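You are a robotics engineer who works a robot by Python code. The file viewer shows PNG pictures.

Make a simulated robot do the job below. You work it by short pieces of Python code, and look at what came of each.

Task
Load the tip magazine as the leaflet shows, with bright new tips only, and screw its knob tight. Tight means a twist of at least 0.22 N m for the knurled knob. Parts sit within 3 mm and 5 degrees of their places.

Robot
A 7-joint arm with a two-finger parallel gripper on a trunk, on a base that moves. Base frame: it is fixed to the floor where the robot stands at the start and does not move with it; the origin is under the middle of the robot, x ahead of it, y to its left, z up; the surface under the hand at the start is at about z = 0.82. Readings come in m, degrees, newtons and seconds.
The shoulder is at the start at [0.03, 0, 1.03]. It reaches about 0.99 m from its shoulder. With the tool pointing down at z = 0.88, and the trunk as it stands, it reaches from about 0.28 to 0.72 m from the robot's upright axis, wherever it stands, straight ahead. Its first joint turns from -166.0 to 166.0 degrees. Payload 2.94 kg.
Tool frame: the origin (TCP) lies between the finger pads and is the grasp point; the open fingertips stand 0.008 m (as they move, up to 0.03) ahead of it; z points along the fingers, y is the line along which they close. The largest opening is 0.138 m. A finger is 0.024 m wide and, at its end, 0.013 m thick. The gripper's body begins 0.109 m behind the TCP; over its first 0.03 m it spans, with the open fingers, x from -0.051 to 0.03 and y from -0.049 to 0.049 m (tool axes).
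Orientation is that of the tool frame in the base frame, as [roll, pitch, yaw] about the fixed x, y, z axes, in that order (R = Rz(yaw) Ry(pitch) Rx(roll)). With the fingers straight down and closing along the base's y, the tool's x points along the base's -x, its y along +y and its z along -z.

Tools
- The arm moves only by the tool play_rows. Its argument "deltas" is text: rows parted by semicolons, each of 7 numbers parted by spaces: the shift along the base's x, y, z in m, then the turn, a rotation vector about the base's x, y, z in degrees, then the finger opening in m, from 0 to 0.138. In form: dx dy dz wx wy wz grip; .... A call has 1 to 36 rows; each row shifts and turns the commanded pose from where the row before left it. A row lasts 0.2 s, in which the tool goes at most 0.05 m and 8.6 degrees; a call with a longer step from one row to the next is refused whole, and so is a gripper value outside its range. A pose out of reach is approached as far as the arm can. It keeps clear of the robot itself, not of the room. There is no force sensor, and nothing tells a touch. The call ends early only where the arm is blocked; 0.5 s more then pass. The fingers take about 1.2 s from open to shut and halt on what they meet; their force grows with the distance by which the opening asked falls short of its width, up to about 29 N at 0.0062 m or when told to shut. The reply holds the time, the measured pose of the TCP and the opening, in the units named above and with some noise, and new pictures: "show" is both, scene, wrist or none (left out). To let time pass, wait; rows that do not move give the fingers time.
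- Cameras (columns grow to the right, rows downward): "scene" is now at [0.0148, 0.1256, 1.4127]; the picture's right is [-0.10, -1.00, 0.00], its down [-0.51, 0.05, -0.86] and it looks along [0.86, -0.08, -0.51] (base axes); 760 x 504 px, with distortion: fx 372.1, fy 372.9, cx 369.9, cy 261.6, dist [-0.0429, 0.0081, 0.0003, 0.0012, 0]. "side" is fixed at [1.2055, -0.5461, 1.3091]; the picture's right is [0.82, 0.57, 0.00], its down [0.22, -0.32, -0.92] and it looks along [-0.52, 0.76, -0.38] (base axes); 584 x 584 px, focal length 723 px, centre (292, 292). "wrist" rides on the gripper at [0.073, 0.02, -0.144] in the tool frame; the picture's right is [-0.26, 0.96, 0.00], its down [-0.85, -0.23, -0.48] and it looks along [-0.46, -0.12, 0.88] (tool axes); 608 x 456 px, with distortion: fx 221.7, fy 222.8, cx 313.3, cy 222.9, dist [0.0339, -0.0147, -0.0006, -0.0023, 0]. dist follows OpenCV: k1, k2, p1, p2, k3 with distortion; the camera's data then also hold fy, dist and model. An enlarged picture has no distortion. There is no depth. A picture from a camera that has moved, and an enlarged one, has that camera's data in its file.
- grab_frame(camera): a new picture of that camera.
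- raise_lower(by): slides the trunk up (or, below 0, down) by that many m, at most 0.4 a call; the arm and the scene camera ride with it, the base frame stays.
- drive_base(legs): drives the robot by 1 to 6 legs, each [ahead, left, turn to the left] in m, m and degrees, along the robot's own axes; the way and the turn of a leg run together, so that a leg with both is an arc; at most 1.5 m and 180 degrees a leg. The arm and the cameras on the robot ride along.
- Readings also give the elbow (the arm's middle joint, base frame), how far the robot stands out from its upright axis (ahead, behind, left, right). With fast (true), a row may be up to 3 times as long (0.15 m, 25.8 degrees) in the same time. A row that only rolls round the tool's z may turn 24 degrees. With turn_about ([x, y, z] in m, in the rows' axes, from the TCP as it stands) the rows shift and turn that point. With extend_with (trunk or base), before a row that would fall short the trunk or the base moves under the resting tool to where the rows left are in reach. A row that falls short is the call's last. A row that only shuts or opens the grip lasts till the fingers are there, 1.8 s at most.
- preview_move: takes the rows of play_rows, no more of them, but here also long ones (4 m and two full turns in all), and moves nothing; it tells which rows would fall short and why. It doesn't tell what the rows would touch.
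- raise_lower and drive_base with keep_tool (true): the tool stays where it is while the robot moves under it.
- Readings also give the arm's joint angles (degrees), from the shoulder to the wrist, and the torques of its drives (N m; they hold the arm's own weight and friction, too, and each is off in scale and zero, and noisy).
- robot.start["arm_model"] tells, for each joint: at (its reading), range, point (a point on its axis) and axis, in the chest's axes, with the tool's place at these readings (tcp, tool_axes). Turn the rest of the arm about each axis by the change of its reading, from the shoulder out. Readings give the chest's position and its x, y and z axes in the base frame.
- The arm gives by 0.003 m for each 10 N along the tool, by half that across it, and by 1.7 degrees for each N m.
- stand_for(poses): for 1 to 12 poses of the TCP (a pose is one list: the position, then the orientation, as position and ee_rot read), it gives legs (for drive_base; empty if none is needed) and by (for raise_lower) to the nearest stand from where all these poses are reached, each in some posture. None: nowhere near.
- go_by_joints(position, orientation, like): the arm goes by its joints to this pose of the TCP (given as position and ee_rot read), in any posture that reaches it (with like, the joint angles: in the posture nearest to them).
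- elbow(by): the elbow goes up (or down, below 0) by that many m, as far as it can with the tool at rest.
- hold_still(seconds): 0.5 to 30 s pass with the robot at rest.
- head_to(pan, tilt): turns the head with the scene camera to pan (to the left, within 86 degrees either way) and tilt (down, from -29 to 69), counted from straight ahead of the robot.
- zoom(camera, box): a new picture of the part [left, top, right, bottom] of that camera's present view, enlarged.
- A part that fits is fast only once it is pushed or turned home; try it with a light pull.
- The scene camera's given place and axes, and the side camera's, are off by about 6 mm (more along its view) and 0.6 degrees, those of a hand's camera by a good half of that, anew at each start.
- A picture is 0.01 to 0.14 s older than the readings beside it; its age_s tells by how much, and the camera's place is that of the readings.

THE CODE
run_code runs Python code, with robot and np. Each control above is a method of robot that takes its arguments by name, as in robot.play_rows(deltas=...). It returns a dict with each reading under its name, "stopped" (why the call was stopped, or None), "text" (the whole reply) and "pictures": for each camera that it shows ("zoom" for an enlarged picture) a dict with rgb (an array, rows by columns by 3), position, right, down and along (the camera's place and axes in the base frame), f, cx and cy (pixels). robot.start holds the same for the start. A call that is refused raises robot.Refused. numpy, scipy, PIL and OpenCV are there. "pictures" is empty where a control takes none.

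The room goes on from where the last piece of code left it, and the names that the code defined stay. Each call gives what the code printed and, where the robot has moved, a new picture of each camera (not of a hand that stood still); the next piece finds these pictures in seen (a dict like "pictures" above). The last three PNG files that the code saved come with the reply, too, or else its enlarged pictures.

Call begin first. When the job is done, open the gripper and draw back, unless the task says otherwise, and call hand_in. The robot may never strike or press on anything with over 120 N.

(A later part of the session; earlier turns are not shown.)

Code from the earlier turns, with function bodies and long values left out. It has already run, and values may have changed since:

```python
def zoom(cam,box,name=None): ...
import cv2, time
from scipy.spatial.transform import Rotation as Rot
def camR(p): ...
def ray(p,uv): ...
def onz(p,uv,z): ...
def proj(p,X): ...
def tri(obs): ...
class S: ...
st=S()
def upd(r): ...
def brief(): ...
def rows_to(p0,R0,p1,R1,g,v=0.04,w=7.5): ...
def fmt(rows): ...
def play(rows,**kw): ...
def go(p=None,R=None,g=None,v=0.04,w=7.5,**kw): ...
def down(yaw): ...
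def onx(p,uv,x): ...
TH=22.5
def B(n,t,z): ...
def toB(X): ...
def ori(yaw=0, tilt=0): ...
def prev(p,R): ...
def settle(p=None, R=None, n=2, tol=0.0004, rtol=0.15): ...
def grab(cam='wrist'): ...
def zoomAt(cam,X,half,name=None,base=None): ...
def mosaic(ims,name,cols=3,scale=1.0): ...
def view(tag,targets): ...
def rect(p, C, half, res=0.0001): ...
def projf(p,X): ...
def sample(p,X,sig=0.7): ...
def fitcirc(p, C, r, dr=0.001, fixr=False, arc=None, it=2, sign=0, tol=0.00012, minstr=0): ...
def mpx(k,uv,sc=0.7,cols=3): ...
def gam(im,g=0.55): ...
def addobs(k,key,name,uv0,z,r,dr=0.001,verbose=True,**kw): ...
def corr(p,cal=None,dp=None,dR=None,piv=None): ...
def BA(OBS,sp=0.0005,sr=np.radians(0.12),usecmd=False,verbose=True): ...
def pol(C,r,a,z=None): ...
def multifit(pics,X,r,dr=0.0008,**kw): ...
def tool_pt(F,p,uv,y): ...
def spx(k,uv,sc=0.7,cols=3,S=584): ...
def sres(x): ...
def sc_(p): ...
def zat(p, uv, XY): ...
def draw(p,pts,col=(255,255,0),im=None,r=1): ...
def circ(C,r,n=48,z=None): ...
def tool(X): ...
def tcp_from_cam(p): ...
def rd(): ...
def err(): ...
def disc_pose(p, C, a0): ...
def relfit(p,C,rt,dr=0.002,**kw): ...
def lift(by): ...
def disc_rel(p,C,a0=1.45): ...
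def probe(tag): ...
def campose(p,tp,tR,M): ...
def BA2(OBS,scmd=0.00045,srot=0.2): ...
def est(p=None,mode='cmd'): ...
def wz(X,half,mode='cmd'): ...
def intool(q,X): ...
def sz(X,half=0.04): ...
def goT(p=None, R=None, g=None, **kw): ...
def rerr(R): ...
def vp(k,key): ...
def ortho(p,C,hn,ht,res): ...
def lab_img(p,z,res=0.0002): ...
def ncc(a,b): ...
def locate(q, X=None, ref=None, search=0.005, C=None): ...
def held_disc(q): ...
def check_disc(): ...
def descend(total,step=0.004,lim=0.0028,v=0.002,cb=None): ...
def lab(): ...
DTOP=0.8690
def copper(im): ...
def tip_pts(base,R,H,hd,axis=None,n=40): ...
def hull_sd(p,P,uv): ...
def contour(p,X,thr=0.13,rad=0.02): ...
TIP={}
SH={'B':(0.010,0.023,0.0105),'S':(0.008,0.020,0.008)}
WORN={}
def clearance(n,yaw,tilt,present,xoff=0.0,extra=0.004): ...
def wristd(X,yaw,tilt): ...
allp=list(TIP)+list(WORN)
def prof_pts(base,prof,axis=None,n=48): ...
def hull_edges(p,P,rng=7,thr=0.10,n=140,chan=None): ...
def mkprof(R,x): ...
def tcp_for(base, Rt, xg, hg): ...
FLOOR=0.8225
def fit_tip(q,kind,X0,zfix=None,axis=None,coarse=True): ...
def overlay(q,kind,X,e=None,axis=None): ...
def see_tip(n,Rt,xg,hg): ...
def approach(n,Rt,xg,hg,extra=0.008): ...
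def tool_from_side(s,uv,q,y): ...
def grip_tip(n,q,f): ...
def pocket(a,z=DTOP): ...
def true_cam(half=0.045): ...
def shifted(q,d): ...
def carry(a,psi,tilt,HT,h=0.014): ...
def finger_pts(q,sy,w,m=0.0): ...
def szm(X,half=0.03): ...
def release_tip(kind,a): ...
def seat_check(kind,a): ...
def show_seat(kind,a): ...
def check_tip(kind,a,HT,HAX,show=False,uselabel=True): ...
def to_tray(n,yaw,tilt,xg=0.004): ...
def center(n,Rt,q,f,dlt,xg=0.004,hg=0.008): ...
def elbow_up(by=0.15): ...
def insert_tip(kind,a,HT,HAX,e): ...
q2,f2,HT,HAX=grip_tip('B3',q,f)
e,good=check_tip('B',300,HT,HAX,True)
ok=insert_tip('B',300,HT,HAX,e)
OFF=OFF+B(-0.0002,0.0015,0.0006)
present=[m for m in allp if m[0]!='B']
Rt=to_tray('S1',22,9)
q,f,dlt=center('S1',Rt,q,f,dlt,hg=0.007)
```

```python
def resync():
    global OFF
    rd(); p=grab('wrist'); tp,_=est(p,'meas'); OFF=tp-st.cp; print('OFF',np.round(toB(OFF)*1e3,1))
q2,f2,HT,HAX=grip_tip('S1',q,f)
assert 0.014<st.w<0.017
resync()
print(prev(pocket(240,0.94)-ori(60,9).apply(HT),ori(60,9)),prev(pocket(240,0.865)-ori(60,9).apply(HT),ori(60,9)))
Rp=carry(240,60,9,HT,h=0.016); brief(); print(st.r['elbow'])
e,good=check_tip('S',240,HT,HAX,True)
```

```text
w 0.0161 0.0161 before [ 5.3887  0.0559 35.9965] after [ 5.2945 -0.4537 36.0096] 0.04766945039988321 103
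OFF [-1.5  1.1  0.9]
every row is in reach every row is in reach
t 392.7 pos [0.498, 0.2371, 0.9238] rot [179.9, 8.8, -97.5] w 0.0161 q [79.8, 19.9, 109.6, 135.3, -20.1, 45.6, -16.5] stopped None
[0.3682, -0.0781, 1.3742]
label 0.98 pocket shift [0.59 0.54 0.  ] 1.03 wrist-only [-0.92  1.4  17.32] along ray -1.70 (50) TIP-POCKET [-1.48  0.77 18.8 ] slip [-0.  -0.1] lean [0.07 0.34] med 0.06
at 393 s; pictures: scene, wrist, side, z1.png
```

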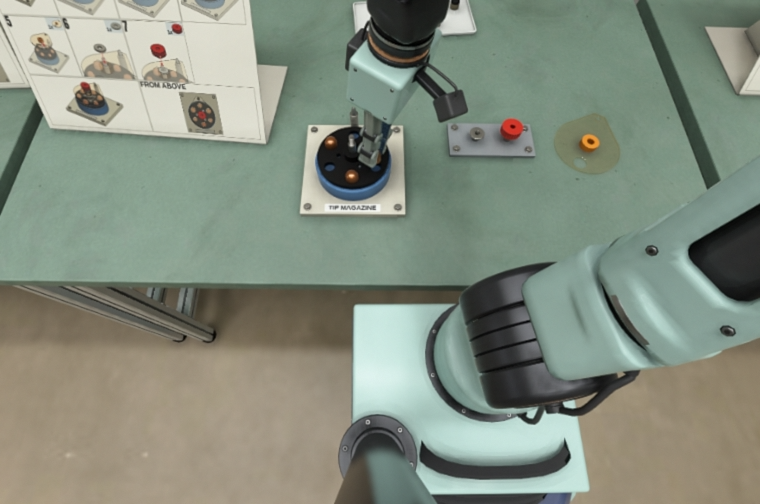

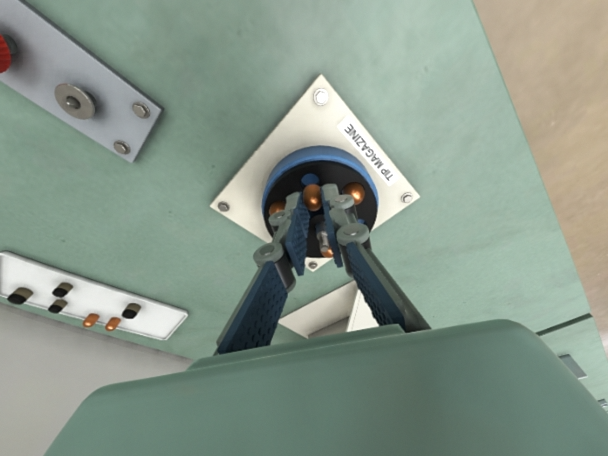

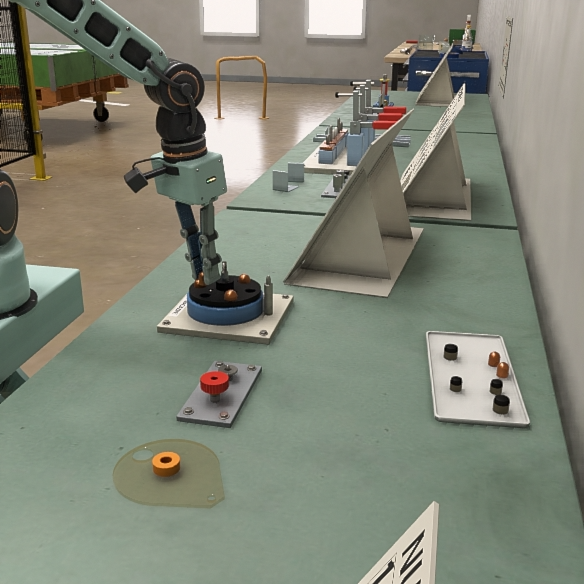

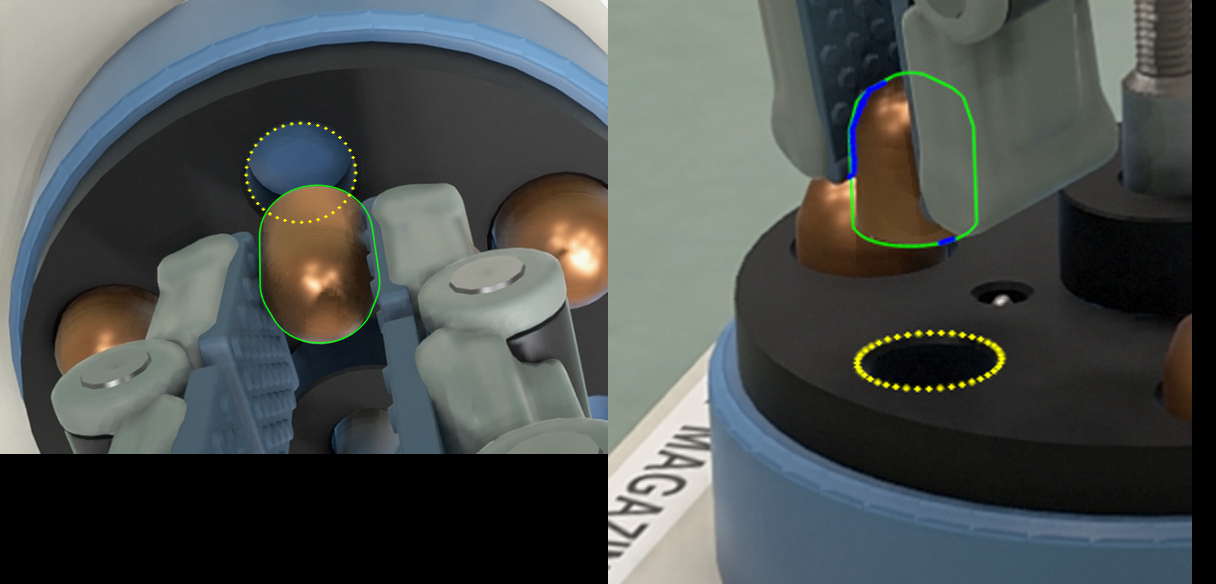

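```python
ok=insert_tip('S',240,HT,HAX,e); print(ok)
if ok: release_tip('S',240); show_seat('S',240)
```

```text
label 0.98 pocket shift [0.59 0.57 0.  ] 1.02 wrist-only [ 0.31  1.35 13.79] along ray -0.73 (78) TIP-POCKET [ 0.07  1.08 14.43] slip [-0. -0.] lean [0.08 0.37] med 0.05
label 0.98 pocket shift [0.42 0.64 0.  ] 1.03 wrist-only [ 0.5 -0.1 11.4] along ray -1.93 (88) TIP-POCKET [-0.13 -0.82 13.08] slip [-0.1 -0. ] lean [0.03 0.31] med 0.07
label 0.98 pocket shift [0.53 0.57 0.  ] 1.03 wrist-only [0.42 0.55 8.22] along ray -1.00 (94) TIP-POCKET [0.09 0.18 9.09] slip [-0.1 -0. ] lean [0.09 0.37] med 0.07
corner 0.0068 depth 0.0050
 h 7.3 lag 1.0 [0.1 0.1] [-1.25 -2.04  2.69 -7.25  0.02 -0.24]
 h 3.5 lag 0.1 [0.2 0.1] [-1.72 -1.98  2.62 -7.07  0.04 -0.24]
 h 0.9 lag 0.3 [ 0.3 -0. ] [-1.5  -2.33  2.98 -7.09  0.03 -0.23]
 h -1.2 lag 1.0 [1.3 0. ] [-1.22 -2.47  2.62 -6.92  0.03 -0.24]
 h -4.8 lag 0.2 [0.8 0.3] [-1.07 -2.36  2.56 -7.12 -0.03 -0.33]
True
seat 240 base z 0.8591 side offset 0.42 68 med 0.12
at 407 s; pictures: scene, wrist, side, z1.png, z2.png
```

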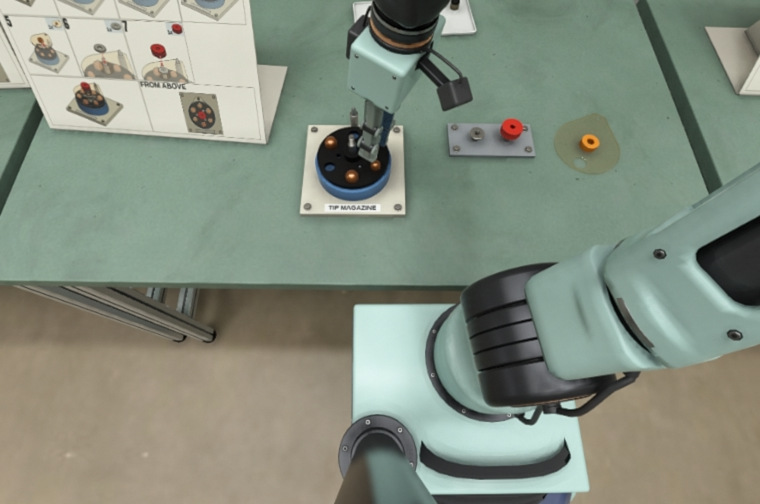

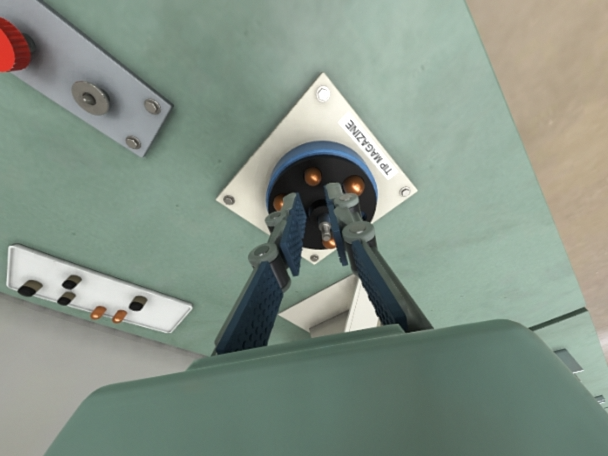

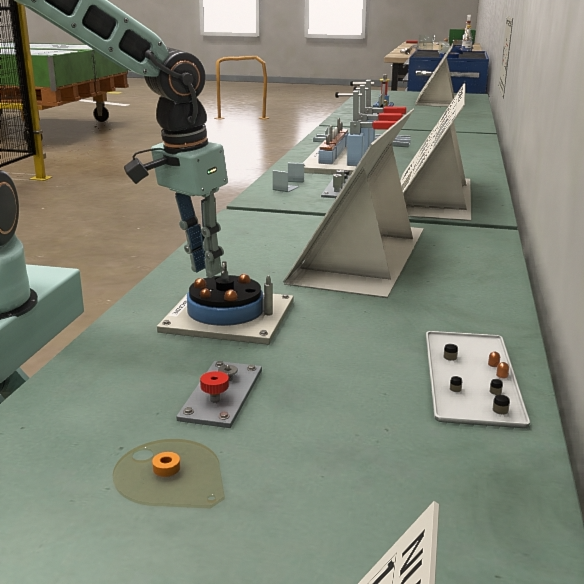

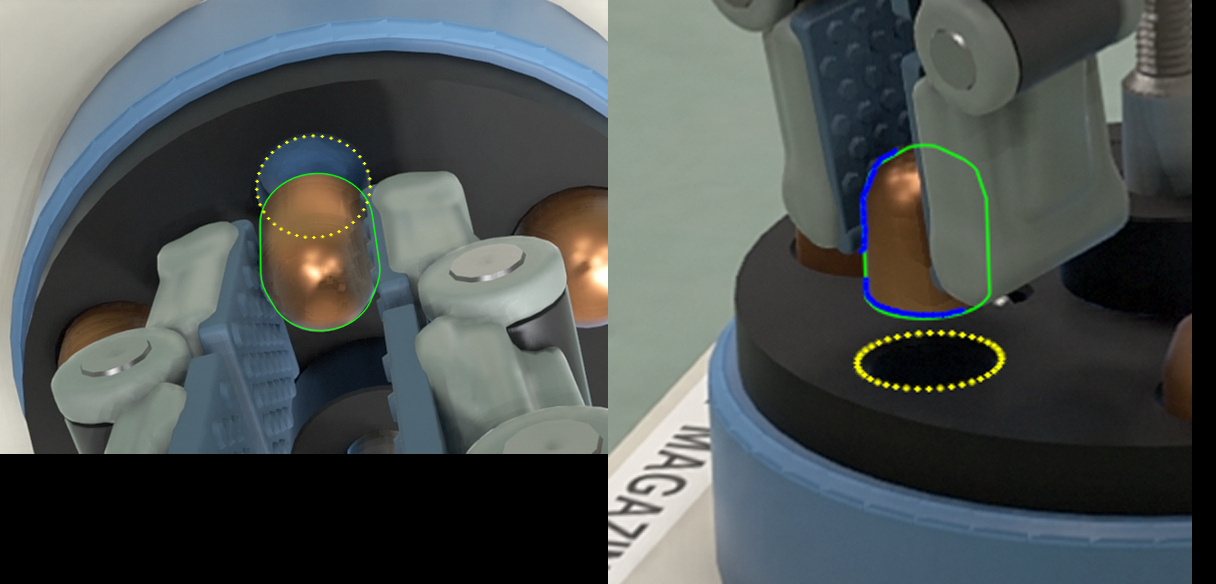

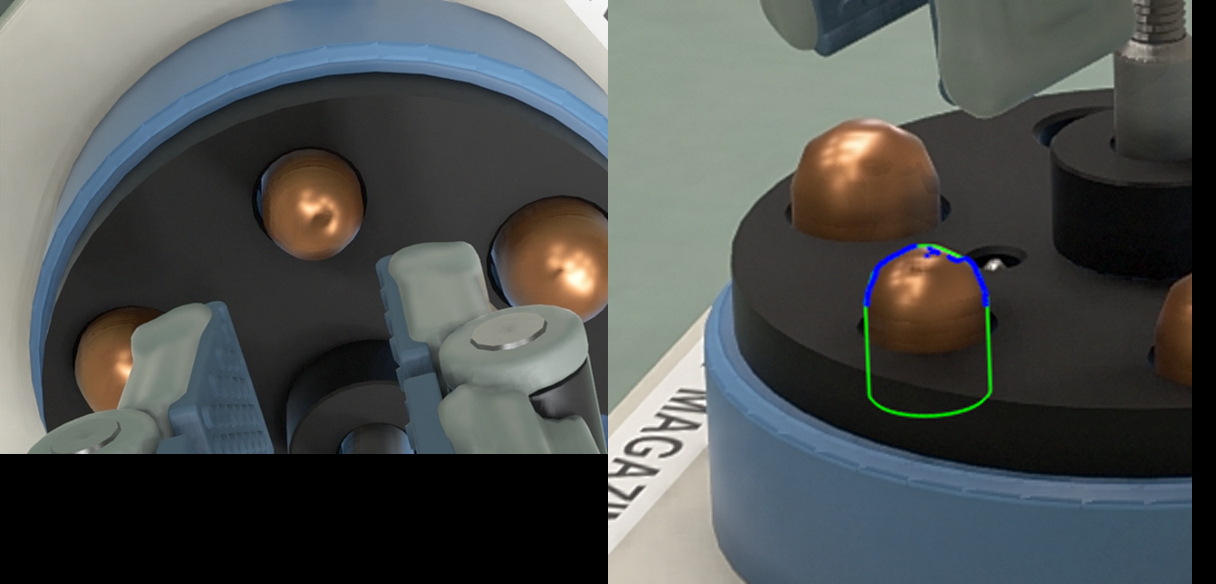

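```python
def clearance(n,yaw,tilt,present,xg=0.004,extra=0.004):
    R=SH[n[0]][0]; Rt=Rot.from_euler('z',TH+yaw,degrees=True); out=(1,None); c_=np.cos(np.radians(tilt))
    for m in present:
        if m==n: continue
        X,r=(TIP[m],SH[m[0]][0]) if m in TIP else WORN[m]
        d=Rt.inv().apply(np.r_[(X-TIP[n])[:2],0])
        lo,hi=-(0.0108-xg)*c_-0.012*np.tan(np.radians(tilt)),(0.014+xg)*c_
        dx=max(lo-d[0],0,d[0]-hi); dy=max(0,abs(d[1])-(R+extra+0.013))
        c=np.hypot(dx,dy)-r
        if c<out[0]: out=(c,m)
    return out
present=['S2','S3','W1','W2','W3','W4']
for n in ('S2','S3'):
    for tl in (18,22): print(n,tl,' '.join('%d:%.0f%s(%.3f)'%(y,clearance(n,y,tl,present)[0]*1e3,clearance(n,y,tl,present)[1],wristd(TIP[n],y,tl)) for y in range(-55,-19,5)))
for y,tl in [(-38,20),(-38,22)]:
    print(prev(tcp_for(TIP['S2'],ori(y,tl),0.004,0.008),ori(y,tl)),prev(tcp_for(TIP['S2'],ori(y,tl),0.004,0.06),ori(y,tl)),prev(np.r_[tcp_for(TIP['S2'],ori(y,tl),0.004,0.06)[:2],0.93],ori(y,tl)))
```

```text
S2 18 -55:11W3(0.713) -50:11W3(0.706) -45:10S3(0.699) -40:9S3(0.693) -35:8S3(0.687) -30:6S3(0.681) -25:4S3(0.677) -20:2S3(0.672)
S2 22 -55:11W3(0.705) -50:11S3(0.696) -45:10S3(0.687) -40:8S3(0.679) -35:7S3(0.672) -30:5S3(0.665) -25:3S3(0.659) -20:1S3(0.654)
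S3 18 -55:6S2(0.710) -50:5S2(0.702) -45:4S2(0.695) -40:2S2(0.689) -35:1S2(0.682) -30:-1S2(0.677) -25:-3S2(0.672) -20:-5S2(0.667)
S3 22 -55:6S2(0.702) -50:5S2(0.693) -45:4S2(0.684) -40:3S2(0.676) -35:1S2(0.668) -30:-1S2(0.661) -25:-3S2(0.655) -20:-5S2(0.650)
every row is in reach every row is in reach every row is in reach
every row is in reach every row is in reach every row is in reach
at 407 s; pictures: scene, wrist, side
```

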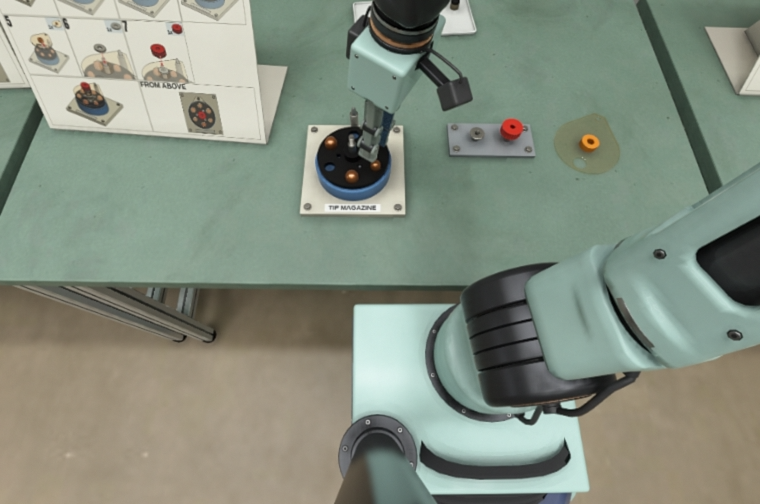

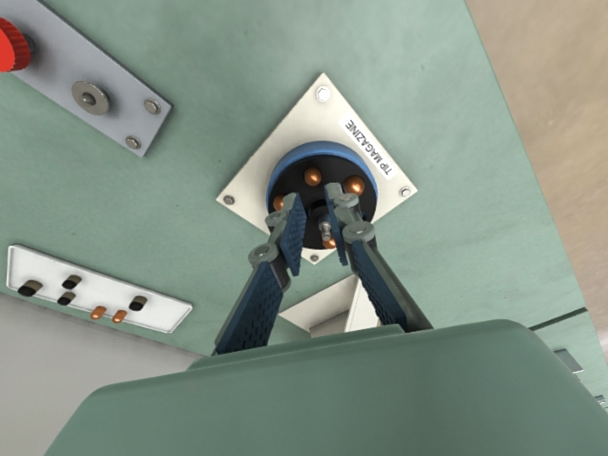

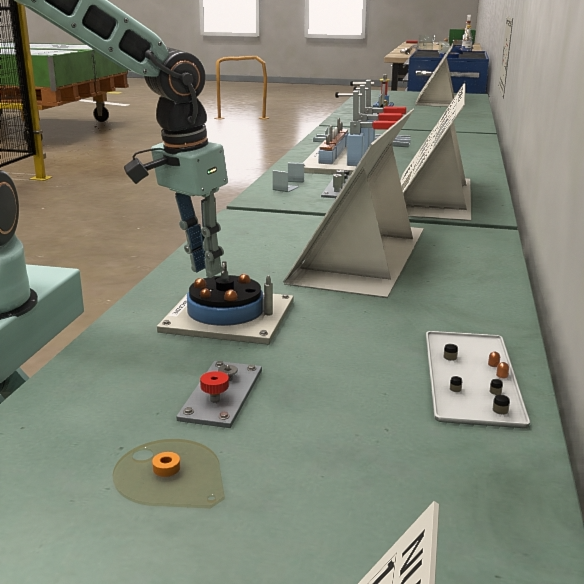

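```python
Rt=to_tray('S2',-36,21); elbow_up(); resync(); brief()
goT(tcp_for(TIP['S2'],Rt,0.004,0.036),Rt,g=0.024,v=0.003); rd()
q=wz(TIP['S2']+[0,0,0.012],0.03,'meas'); f=fit_tip(q,'S',TIP['S2'],FLOOR)
print(f and (toB(f['X']),f['med'],f['n']))
mosaic([overlay(q,'S',f['X'] if f else TIP['S2'],f['e'] if f else None),sz(TIP['S2']+[0,0,0.015],0.03)],'z3.png',cols=2)
```

```text
elbow [0.5859, 0.1348, 1.1687] [  2.   62.9  35.5  41.5 -49.9  71.3  61.8]
elbow [0.5618, 0.1679, 1.1806] None [0.3 2.1 2.5]
OFF [0.3 2.2 2.8]
t 416.7 pos [0.9437, 0.3429, 0.8945] rot [179.8, 20.9, 166.4] w 0.0448 q [-7.3, 59.6, 7.6, 41.7, -23.7, 65.8, 54.1] stopped None
(array([ 1.0055, -0.0501,  0.8225]), np.float64(0.09710894109490564), 140)
at 418 s; pictures: scene, wrist, side, z3.png
```

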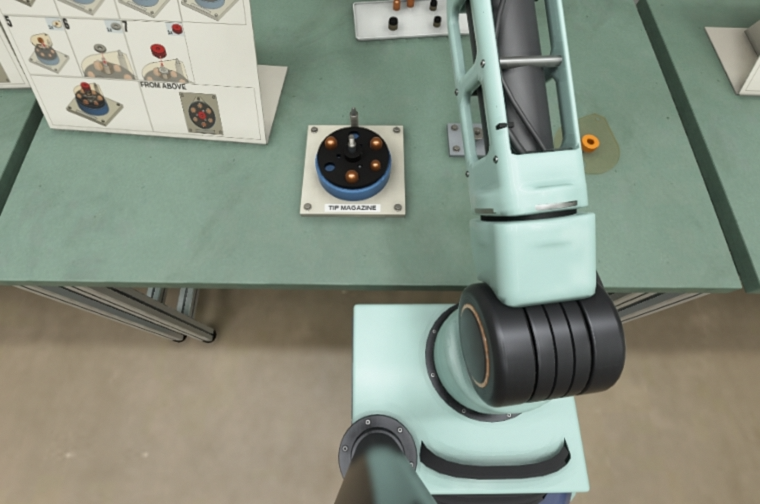

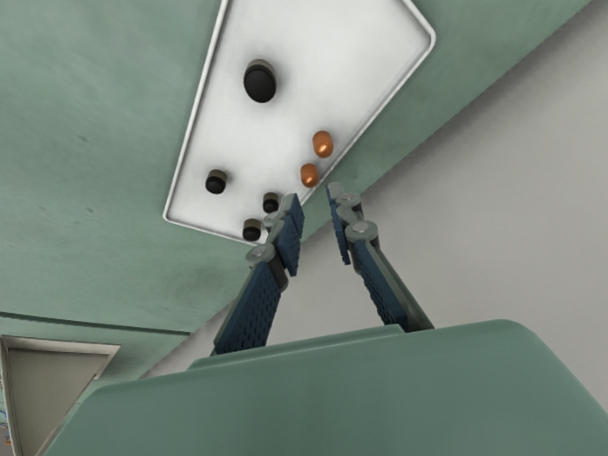

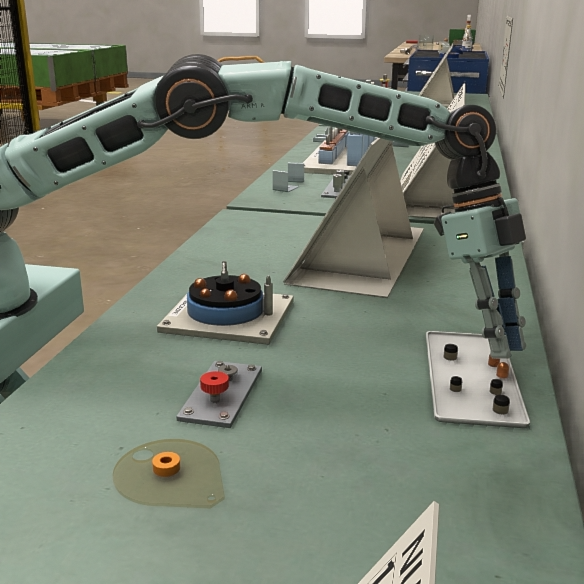

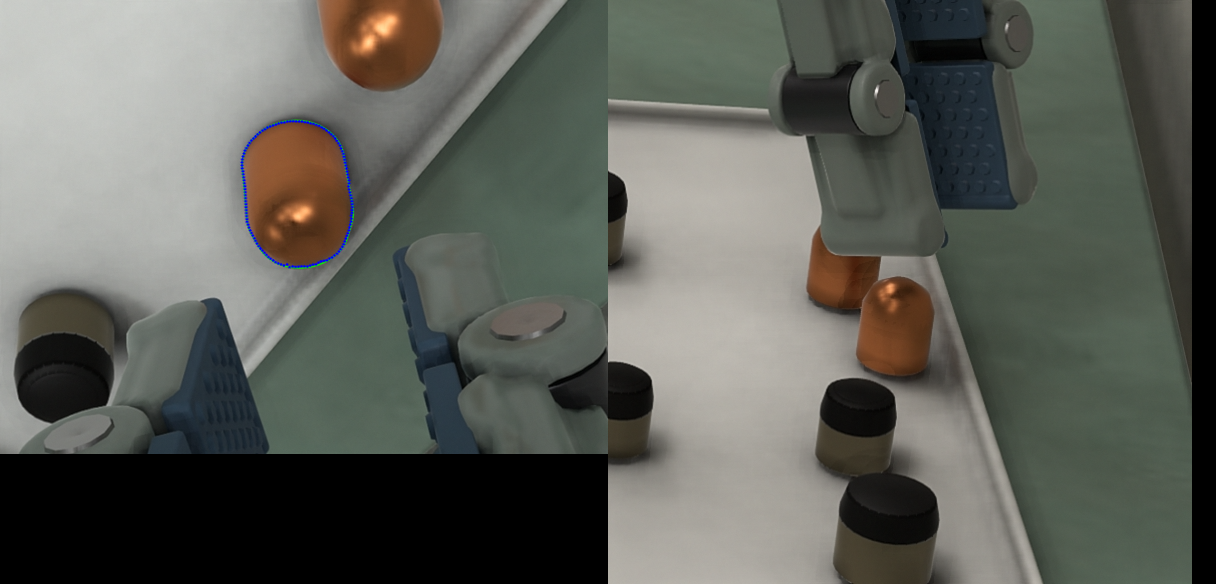

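```python
TIP['S2']=f['X']
q,f,dlt=approach('S2',Rt,0.004,0.0078)
q,f,dlt=center('S2',Rt,q,f,dlt,hg=0.0078)
mosaic([overlay(q,'S',f['X'],f['e']),sz(TIP['S2']+[0,0,0.015],0.03)],'z3.png',cols=2)
```

```text
S2 [ 1.0059 -0.0501  0.8225] med 0.10 n 140 free z 0.8209 need [ 1.11  0.63 -0.98] true-cmd [-0.7 -0.7  1. ] rot [ 0.21  0.05 -0.03]
S2 [ 1.0052 -0.0497  0.8225] med 0.11 n 140 free z 0.8210 need [-0.41 -0.61  0.93] true-cmd [-1.   0.2  0.1] rot [ 0.21  0.05 -0.03]
S2 [ 1.0057 -0.0506  0.8225] med 0.07 n 140 free z 0.8220 need [-0.77 -0.74  0.12] true-cmd [ 0.2 -0.1  0.4] rot [ 0.21  0.05 -0.03]
S2 [ 1.0049 -0.0492  0.8225] med 0.11 n 140 free z 0.8209 need [-0.42  0.95  1.94] true-cmd [-0.3  0.3 -1.5] rot [ 0.21  0.05 -0.03]
S2 [ 1.0062 -0.0498  0.8225] med 0.06 n 140 free z 0.8222 need [ 0.47 -1.   -1.54] true-cmd [0.5 0.7 0.6] rot [ 0.21  0.05 -0.03]
at 426 s; pictures: scene, wrist, side, z3.png
```

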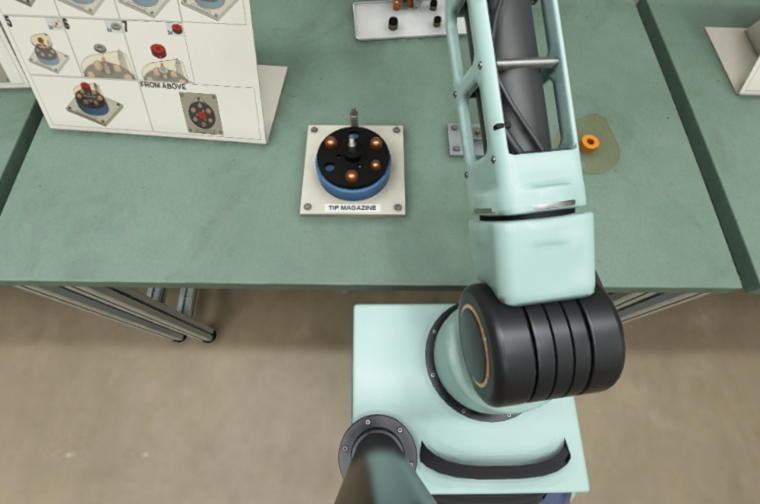

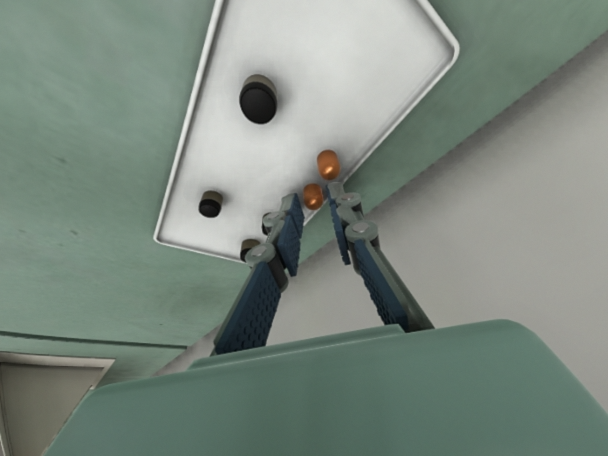

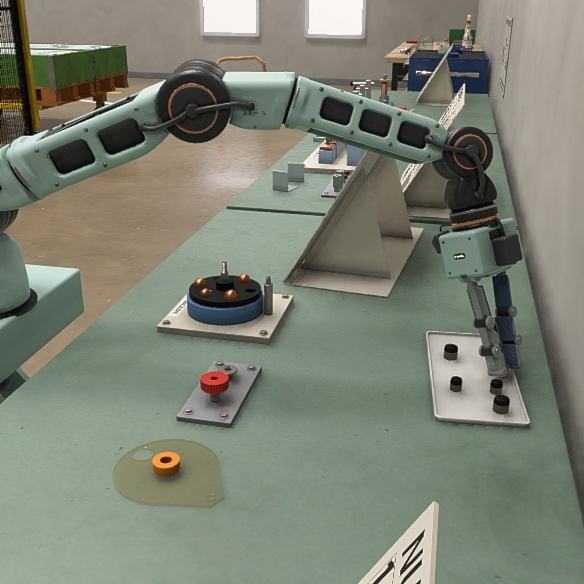

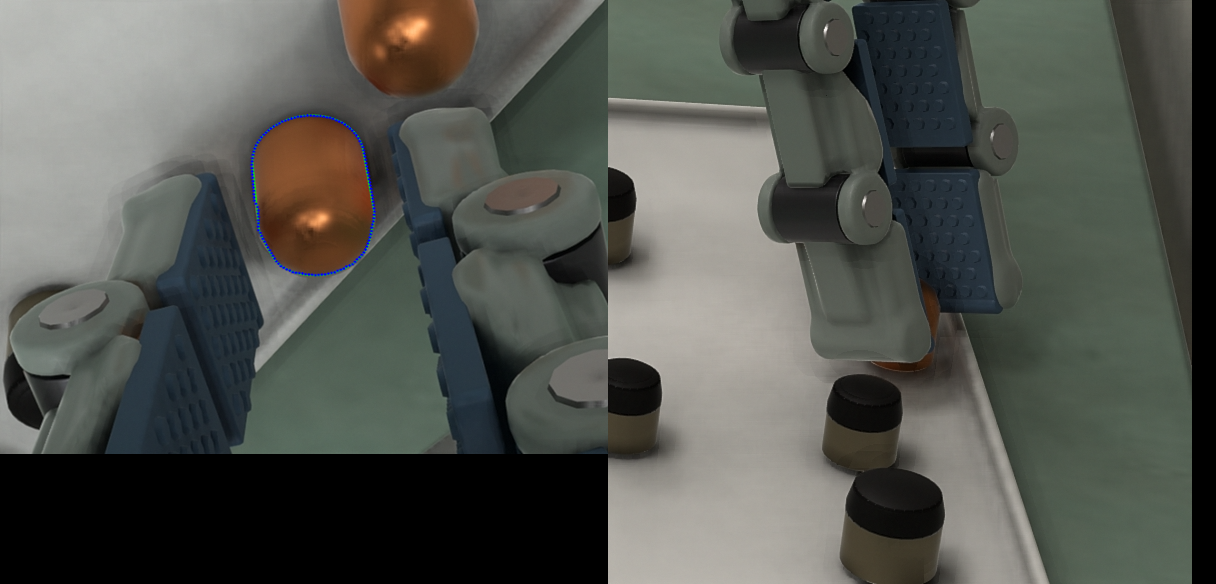

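```python
go(st.cp+dlt*[0.7,0.7,0.85]); q,f,dlt=see_tip('S2',Rt,0.004,0.0078)
q2,f2,HT,HAX=grip_tip('S2',q,f)
assert 0.014<st.w<0.017
def carry(a,psi,tilt,HT,h=0.016):
    Rp=ori(psi,tilt)
    go(st.cp+B(-0.015,0,0.03),v=0.015)
    Pm=pocket(a,0.94)-Rp.apply(HT)
    goT(B(0.78,0.0,0.975),ori(psi/2,tilt),v=0.035)
    goT(Pm,Rp,v=0.03)
    goT(pocket(a,DTOP+h+0.016)-Rp.apply(HT),Rp,v=0.012); resync()
    goT(pocket(a,DTOP+h)-Rp.apply(HT),Rp,v=0.003)
    return Rp
Rp=carry(0,0,21,HT); brief(); print(st.r['elbow'])
e,good=check_tip('S',0,HT,HAX,True)
```

```text
S2 [ 1.005  -0.0501  0.8225] med 0.11 n 140 free z 0.8215 need [0.02 0.56 0.27] true-cmd [-0.5 -0.4  0.1] rot [ 0.21  0.05 -0.03]
w 0.0152 0.0152 before [ 6.9696  0.4379 35.9267] after [ 6.7847 -0.483  35.9949] 0.07164139069590125 94
OFF [1.2 2.2 1.7]
t 440.2 pos [0.5358, 0.2917, 0.9223] rot [179.8, 20.8, -157.5] w 0.0152 q [70.7, 4.1, 106.4, 134.3, -29.9, 33.0, 58.9] stopped None
[0.3151, 0.008, 1.3895]
label 0.96 pocket shift [ 0.83 -0.17  0.  ] 0.78 wrist-only [-2.3   0.78 16.07] along ray -0.54 (32) TIP-POCKET [-2.65  0.83 16.48] slip [-0.2  0. ] lean [ 0.06 -0.03] med 0.08
at 441 s; pictures: scene, wrist, side, z1.png
```

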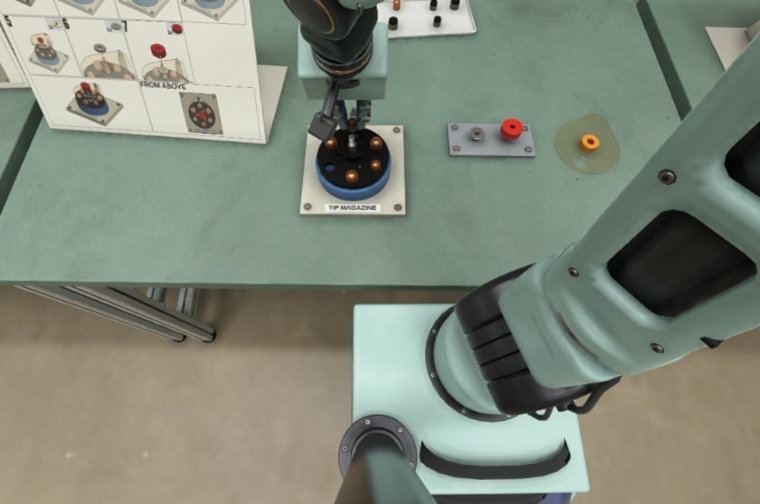

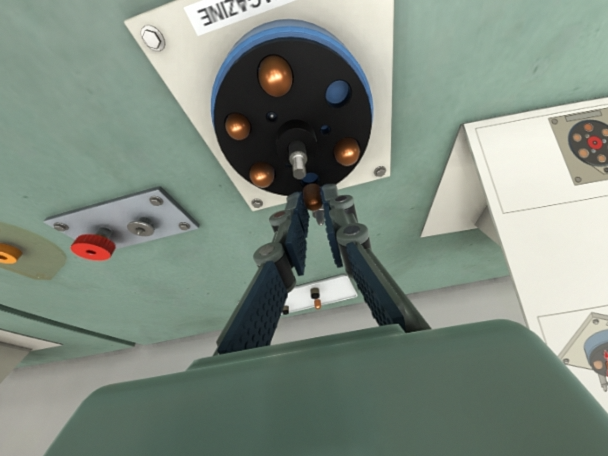

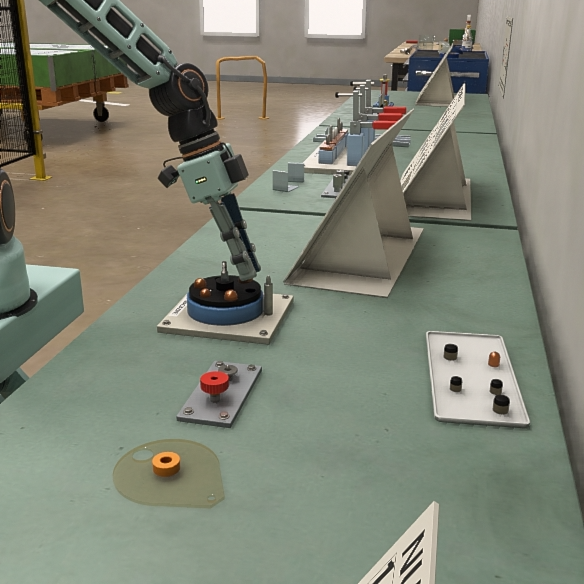

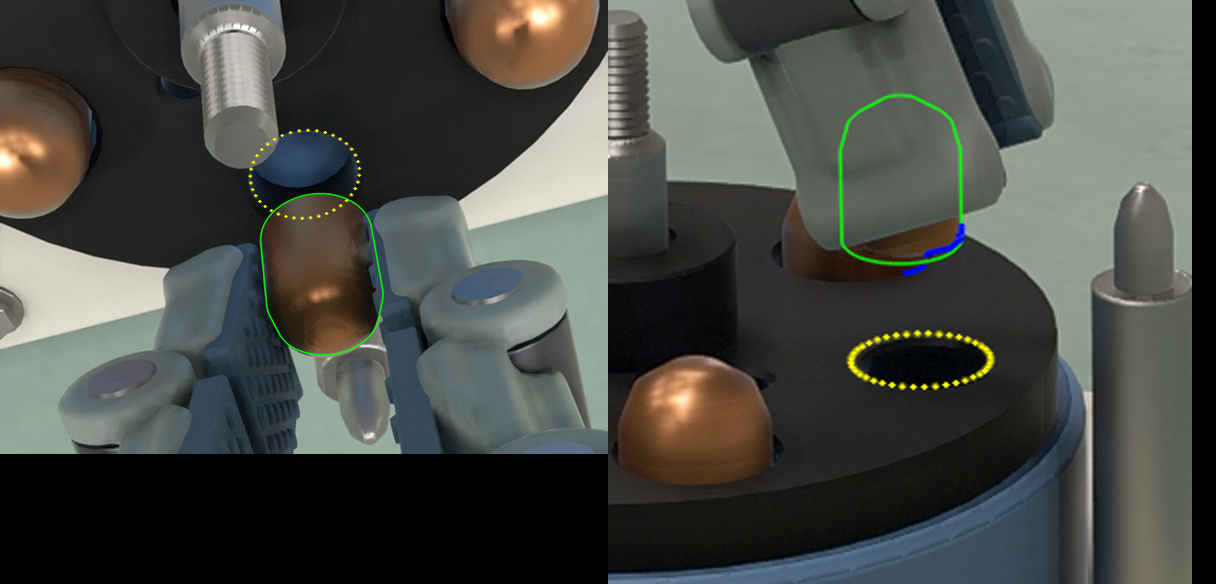

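```python
go(st.cp-np.r_[0.9*e[:2],0.004],v=0.002); e,good=check_tip('S',0,HT,HAX,True)
go(st.cp-np.r_[0.8*e[:2],0.003],v=0.002); e,good=check_tip('S',0,HT,HAX,True)
```

```text
label 0.96 pocket shift [ 1.33 -0.39  0.  ] 0.92 wrist-only [ 0.02 -0.43 12.49] along ray -0.86 (41) TIP-POCKET [-0.54 -0.35 13.14] slip [-0.2 -0.1] lean [ 0.   -0.04] med 0.08
label 0.96 pocket shift [ 1.35 -0.55  0.  ] 0.83 wrist-only [ 0.04 -0.01  9.48] along ray -0.50 (41) TIP-POCKET [-0.28  0.04  9.86] slip [-0.3 -0.1] lean [0.02 0.03] med 0.05
at 444 s; pictures: scene, wrist, side, z1.png
```

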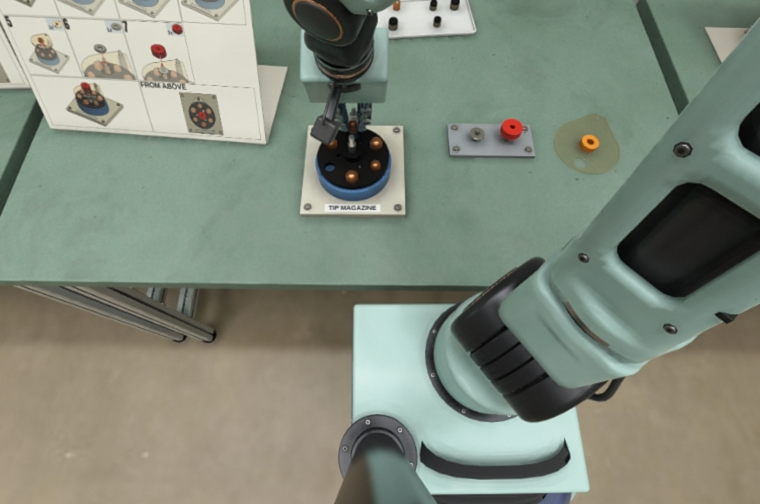

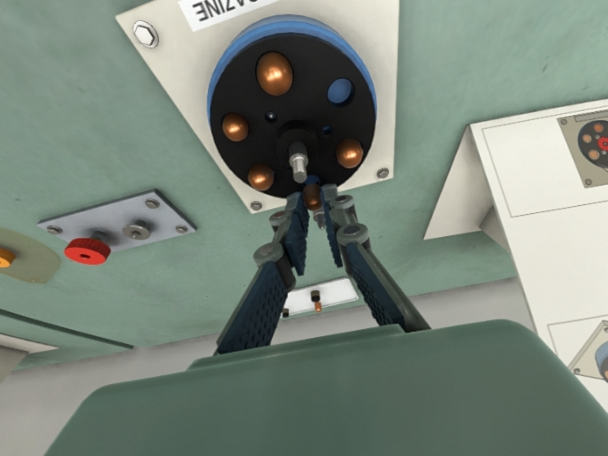

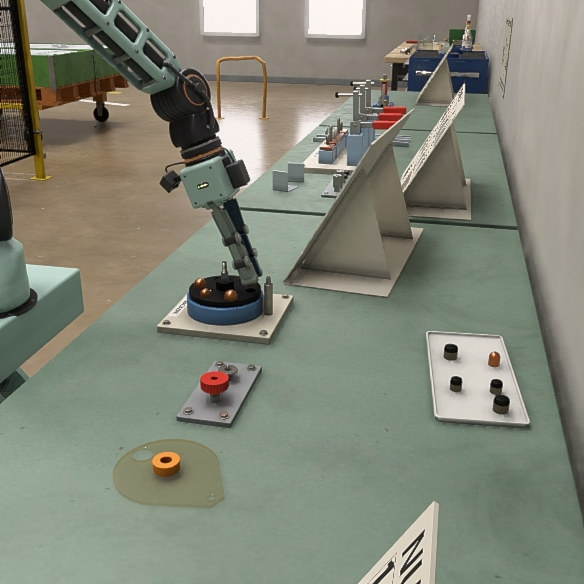

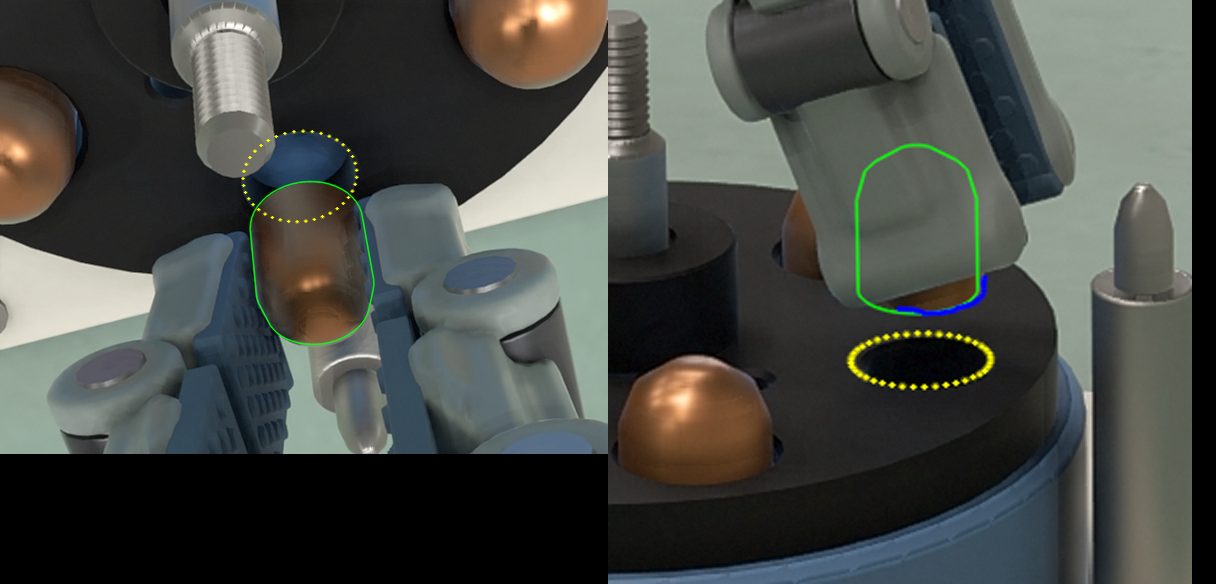

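```python
e[:2]=0
ok=insert_tip('S',0,HT,HAX,e); print(ok)
if ok: release_tip('S',0); show_seat('S',0)
```

```text
label 0.96 pocket shift [ 1.56 -0.24  0.  ] 0.94 wrist-only [-1.03 -0.47  6.1 ] along ray -0.29 (41) TIP-POCKET [-1.22 -0.44  6.31] slip [-0.3 -0.2] lean [-0.03 -0.04] med 0.05
label 0.96 pocket shift [ 0.95 -0.41  0.  ] 0.89 wrist-only [ 0.69 -0.49  4.16] along ray -0.09 (34) TIP-POCKET [ 0.64 -0.48  4.22] slip [-0.3 -0.2] lean [-0.   -0.03] med 0.06
label 0.96 pocket shift [ 1.3  -0.32  0.  ] 0.88 wrist-only [0.32 0.53 4.61] along ray -0.68 (40) TIP-POCKET [-0.12  0.6   5.12] slip [-0.3 -0.1] lean [ 0.02 -0.01] med 0.05
label 0.96 pocket shift [ 0.88 -0.51  0.  ] 0.92 wrist-only [0.75 0.5  4.06] along ray -0.17 (37) TIP-POCKET [0.65 0.52 4.19] slip [-0.3 -0.2] lean [ 0.02 -0.01] med 0.05
label 0.96 pocket shift [ 1.03 -0.44  0.  ] 0.75 wrist-only [-0.32 -0.54  3.11] along ray -1.22 (39) TIP-POCKET [-1.11 -0.42  4.03] slip [-0.3 -0.3] lean [ 0.   -0.08] med 0.05
NOT ALIGNED
False
at 449 s; pictures: scene, wrist, side, z1.png
```

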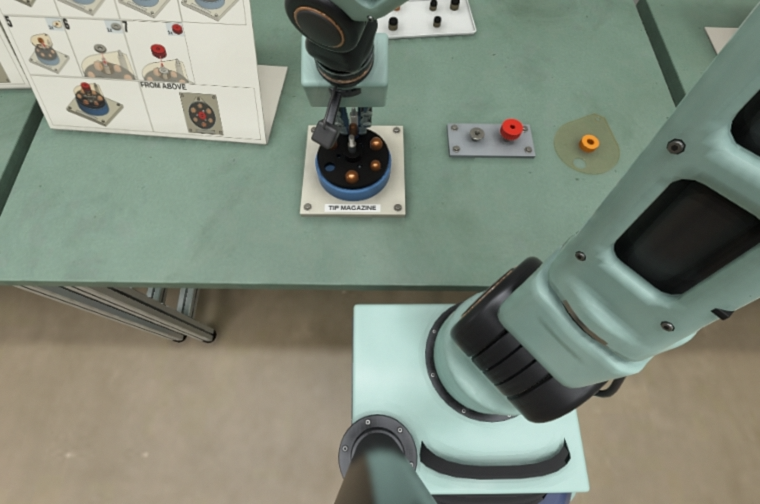

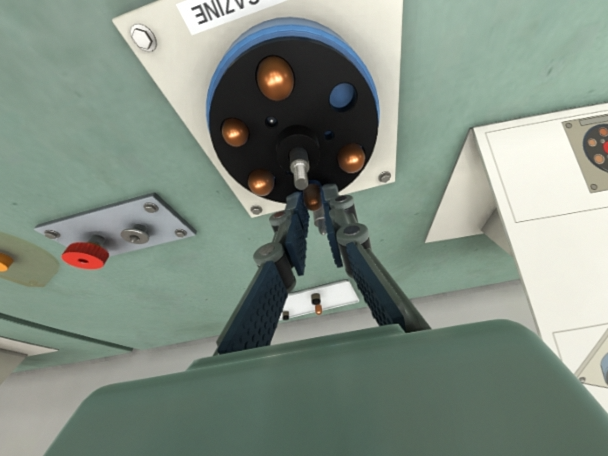

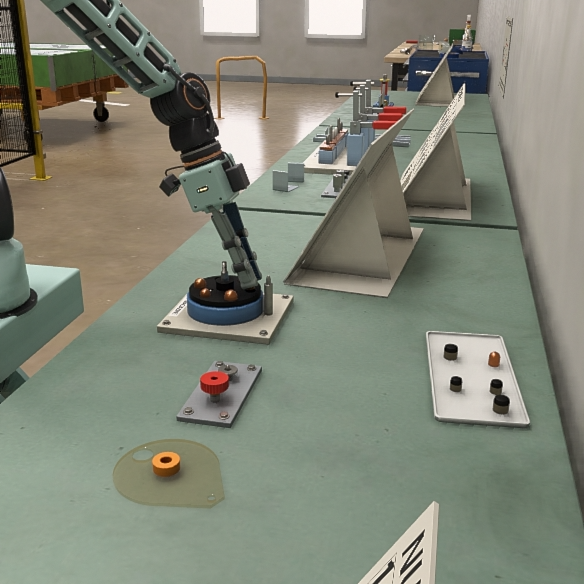

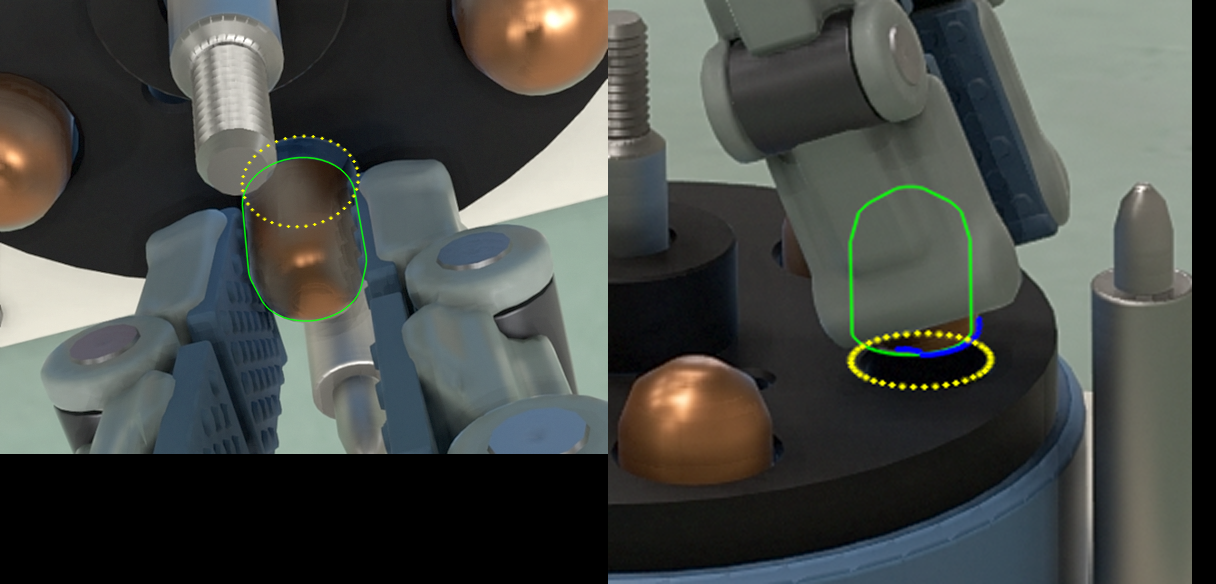

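```python
def push_in(e,HT,depth=None,corr_=0.5):
    ch=(st.R.apply([0.0105,0,0.0283])-st.R.apply(HT))[2]; depth=min(0.006,ch-0.0016) if depth is None else depth
    d0,c,_=true_cam(); l0=-d0[2]
    tot=e[2]+depth; n=int(np.ceil(tot/0.0025)); print('corner %.4f depth %.4f'%(ch,depth))
    for i in range(n):
        go(st.cp+np.r_[-corr_*e[:2]*(i==0),-tot/n],v=0.002)
        d,c,_=true_cam(); lag=-d[2]-l0; lat=np.round(toB(d0-d)[:2]*1e3,1)
        h=e[2]-tot*(i+1)/n+lag; print(' h %.1f lag %.1f'%(h*1e3,lag*1e3),lat,st.tau[:6])
        if lag>0.0025: break
    return h
e[2]=0.0036
h=push_in(e,HT)
q=wz(pocket(0)+[0,0,0.004],0.03); s=szm(pocket(0)+[0,0,0.01],0.03)
mosaic([gam(q['rgb'],0.75),cv2.resize(gam(s['rgb'],0.75)[146:438,146:438],(584,584),interpolation=cv2.INTER_CUBIC)],'z1.png',cols=2)
```

```text
corner 0.0059 depth 0.0043
 h 1.6 lag 0.0 [1.1 0.2] [-1.36 -3.81  1.74 -7.43 -0.29 -0.22]
 h -0.6 lag -0.3 [ 0.  -0.1] [-1.37 -3.6   1.69 -7.21 -0.36 -0.2 ]
 h -2.4 lag -0.1 [1.1 0.9] [-1.22 -4.55  1.85 -7.02 -0.28 -0.34]
 h -3.7 lag 0.6 [0.2 0.5] [-0.56 -3.87  1.34 -5.74 -0.18  0.32]
at 454 s; pictures: scene, wrist, side, z1.png
```

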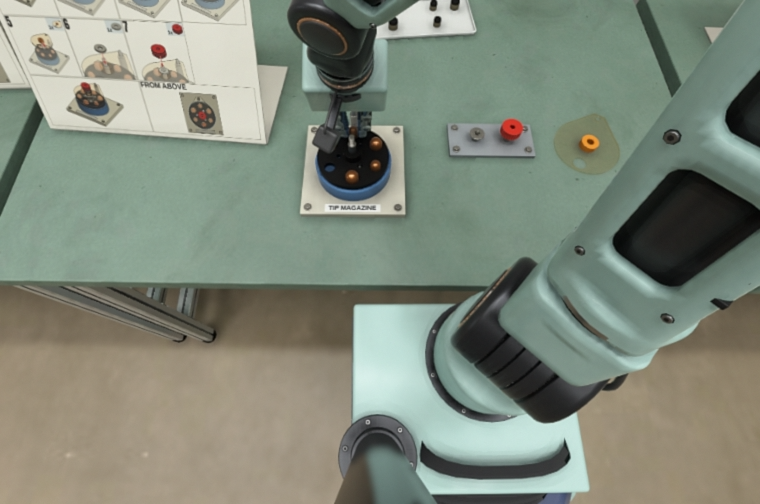

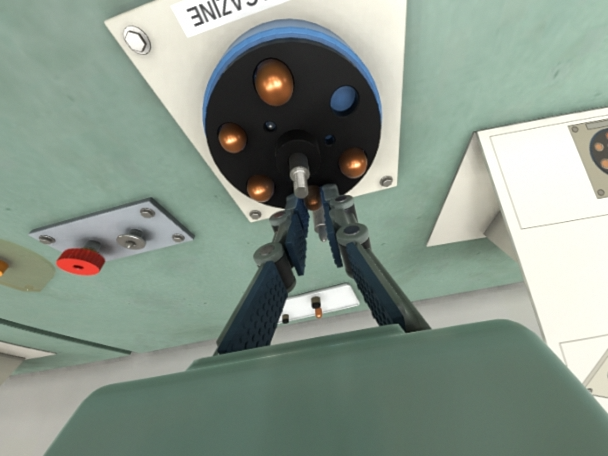

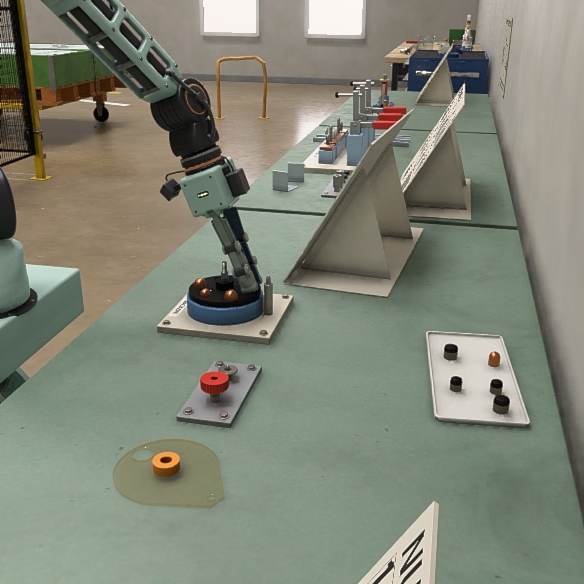

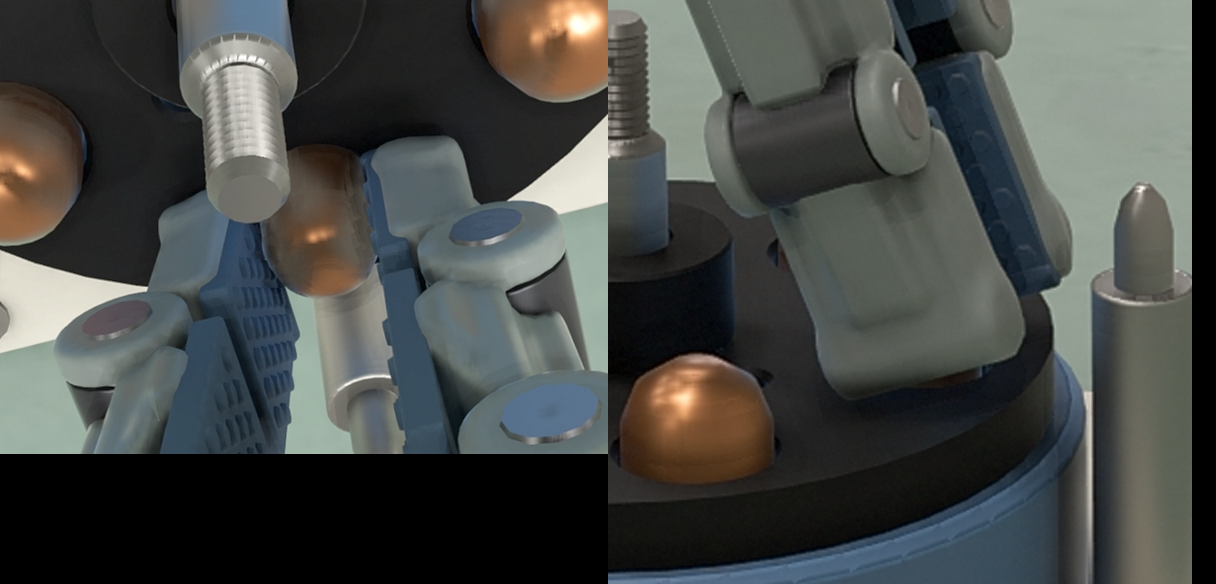

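```python
release_tip('S',0); show_seat('S',0)
```

```text
seat 0 base z 0.8591 side offset 0.54 62 med 0.06
at 457 s; pictures: scene, wrist, side, z2.png
```

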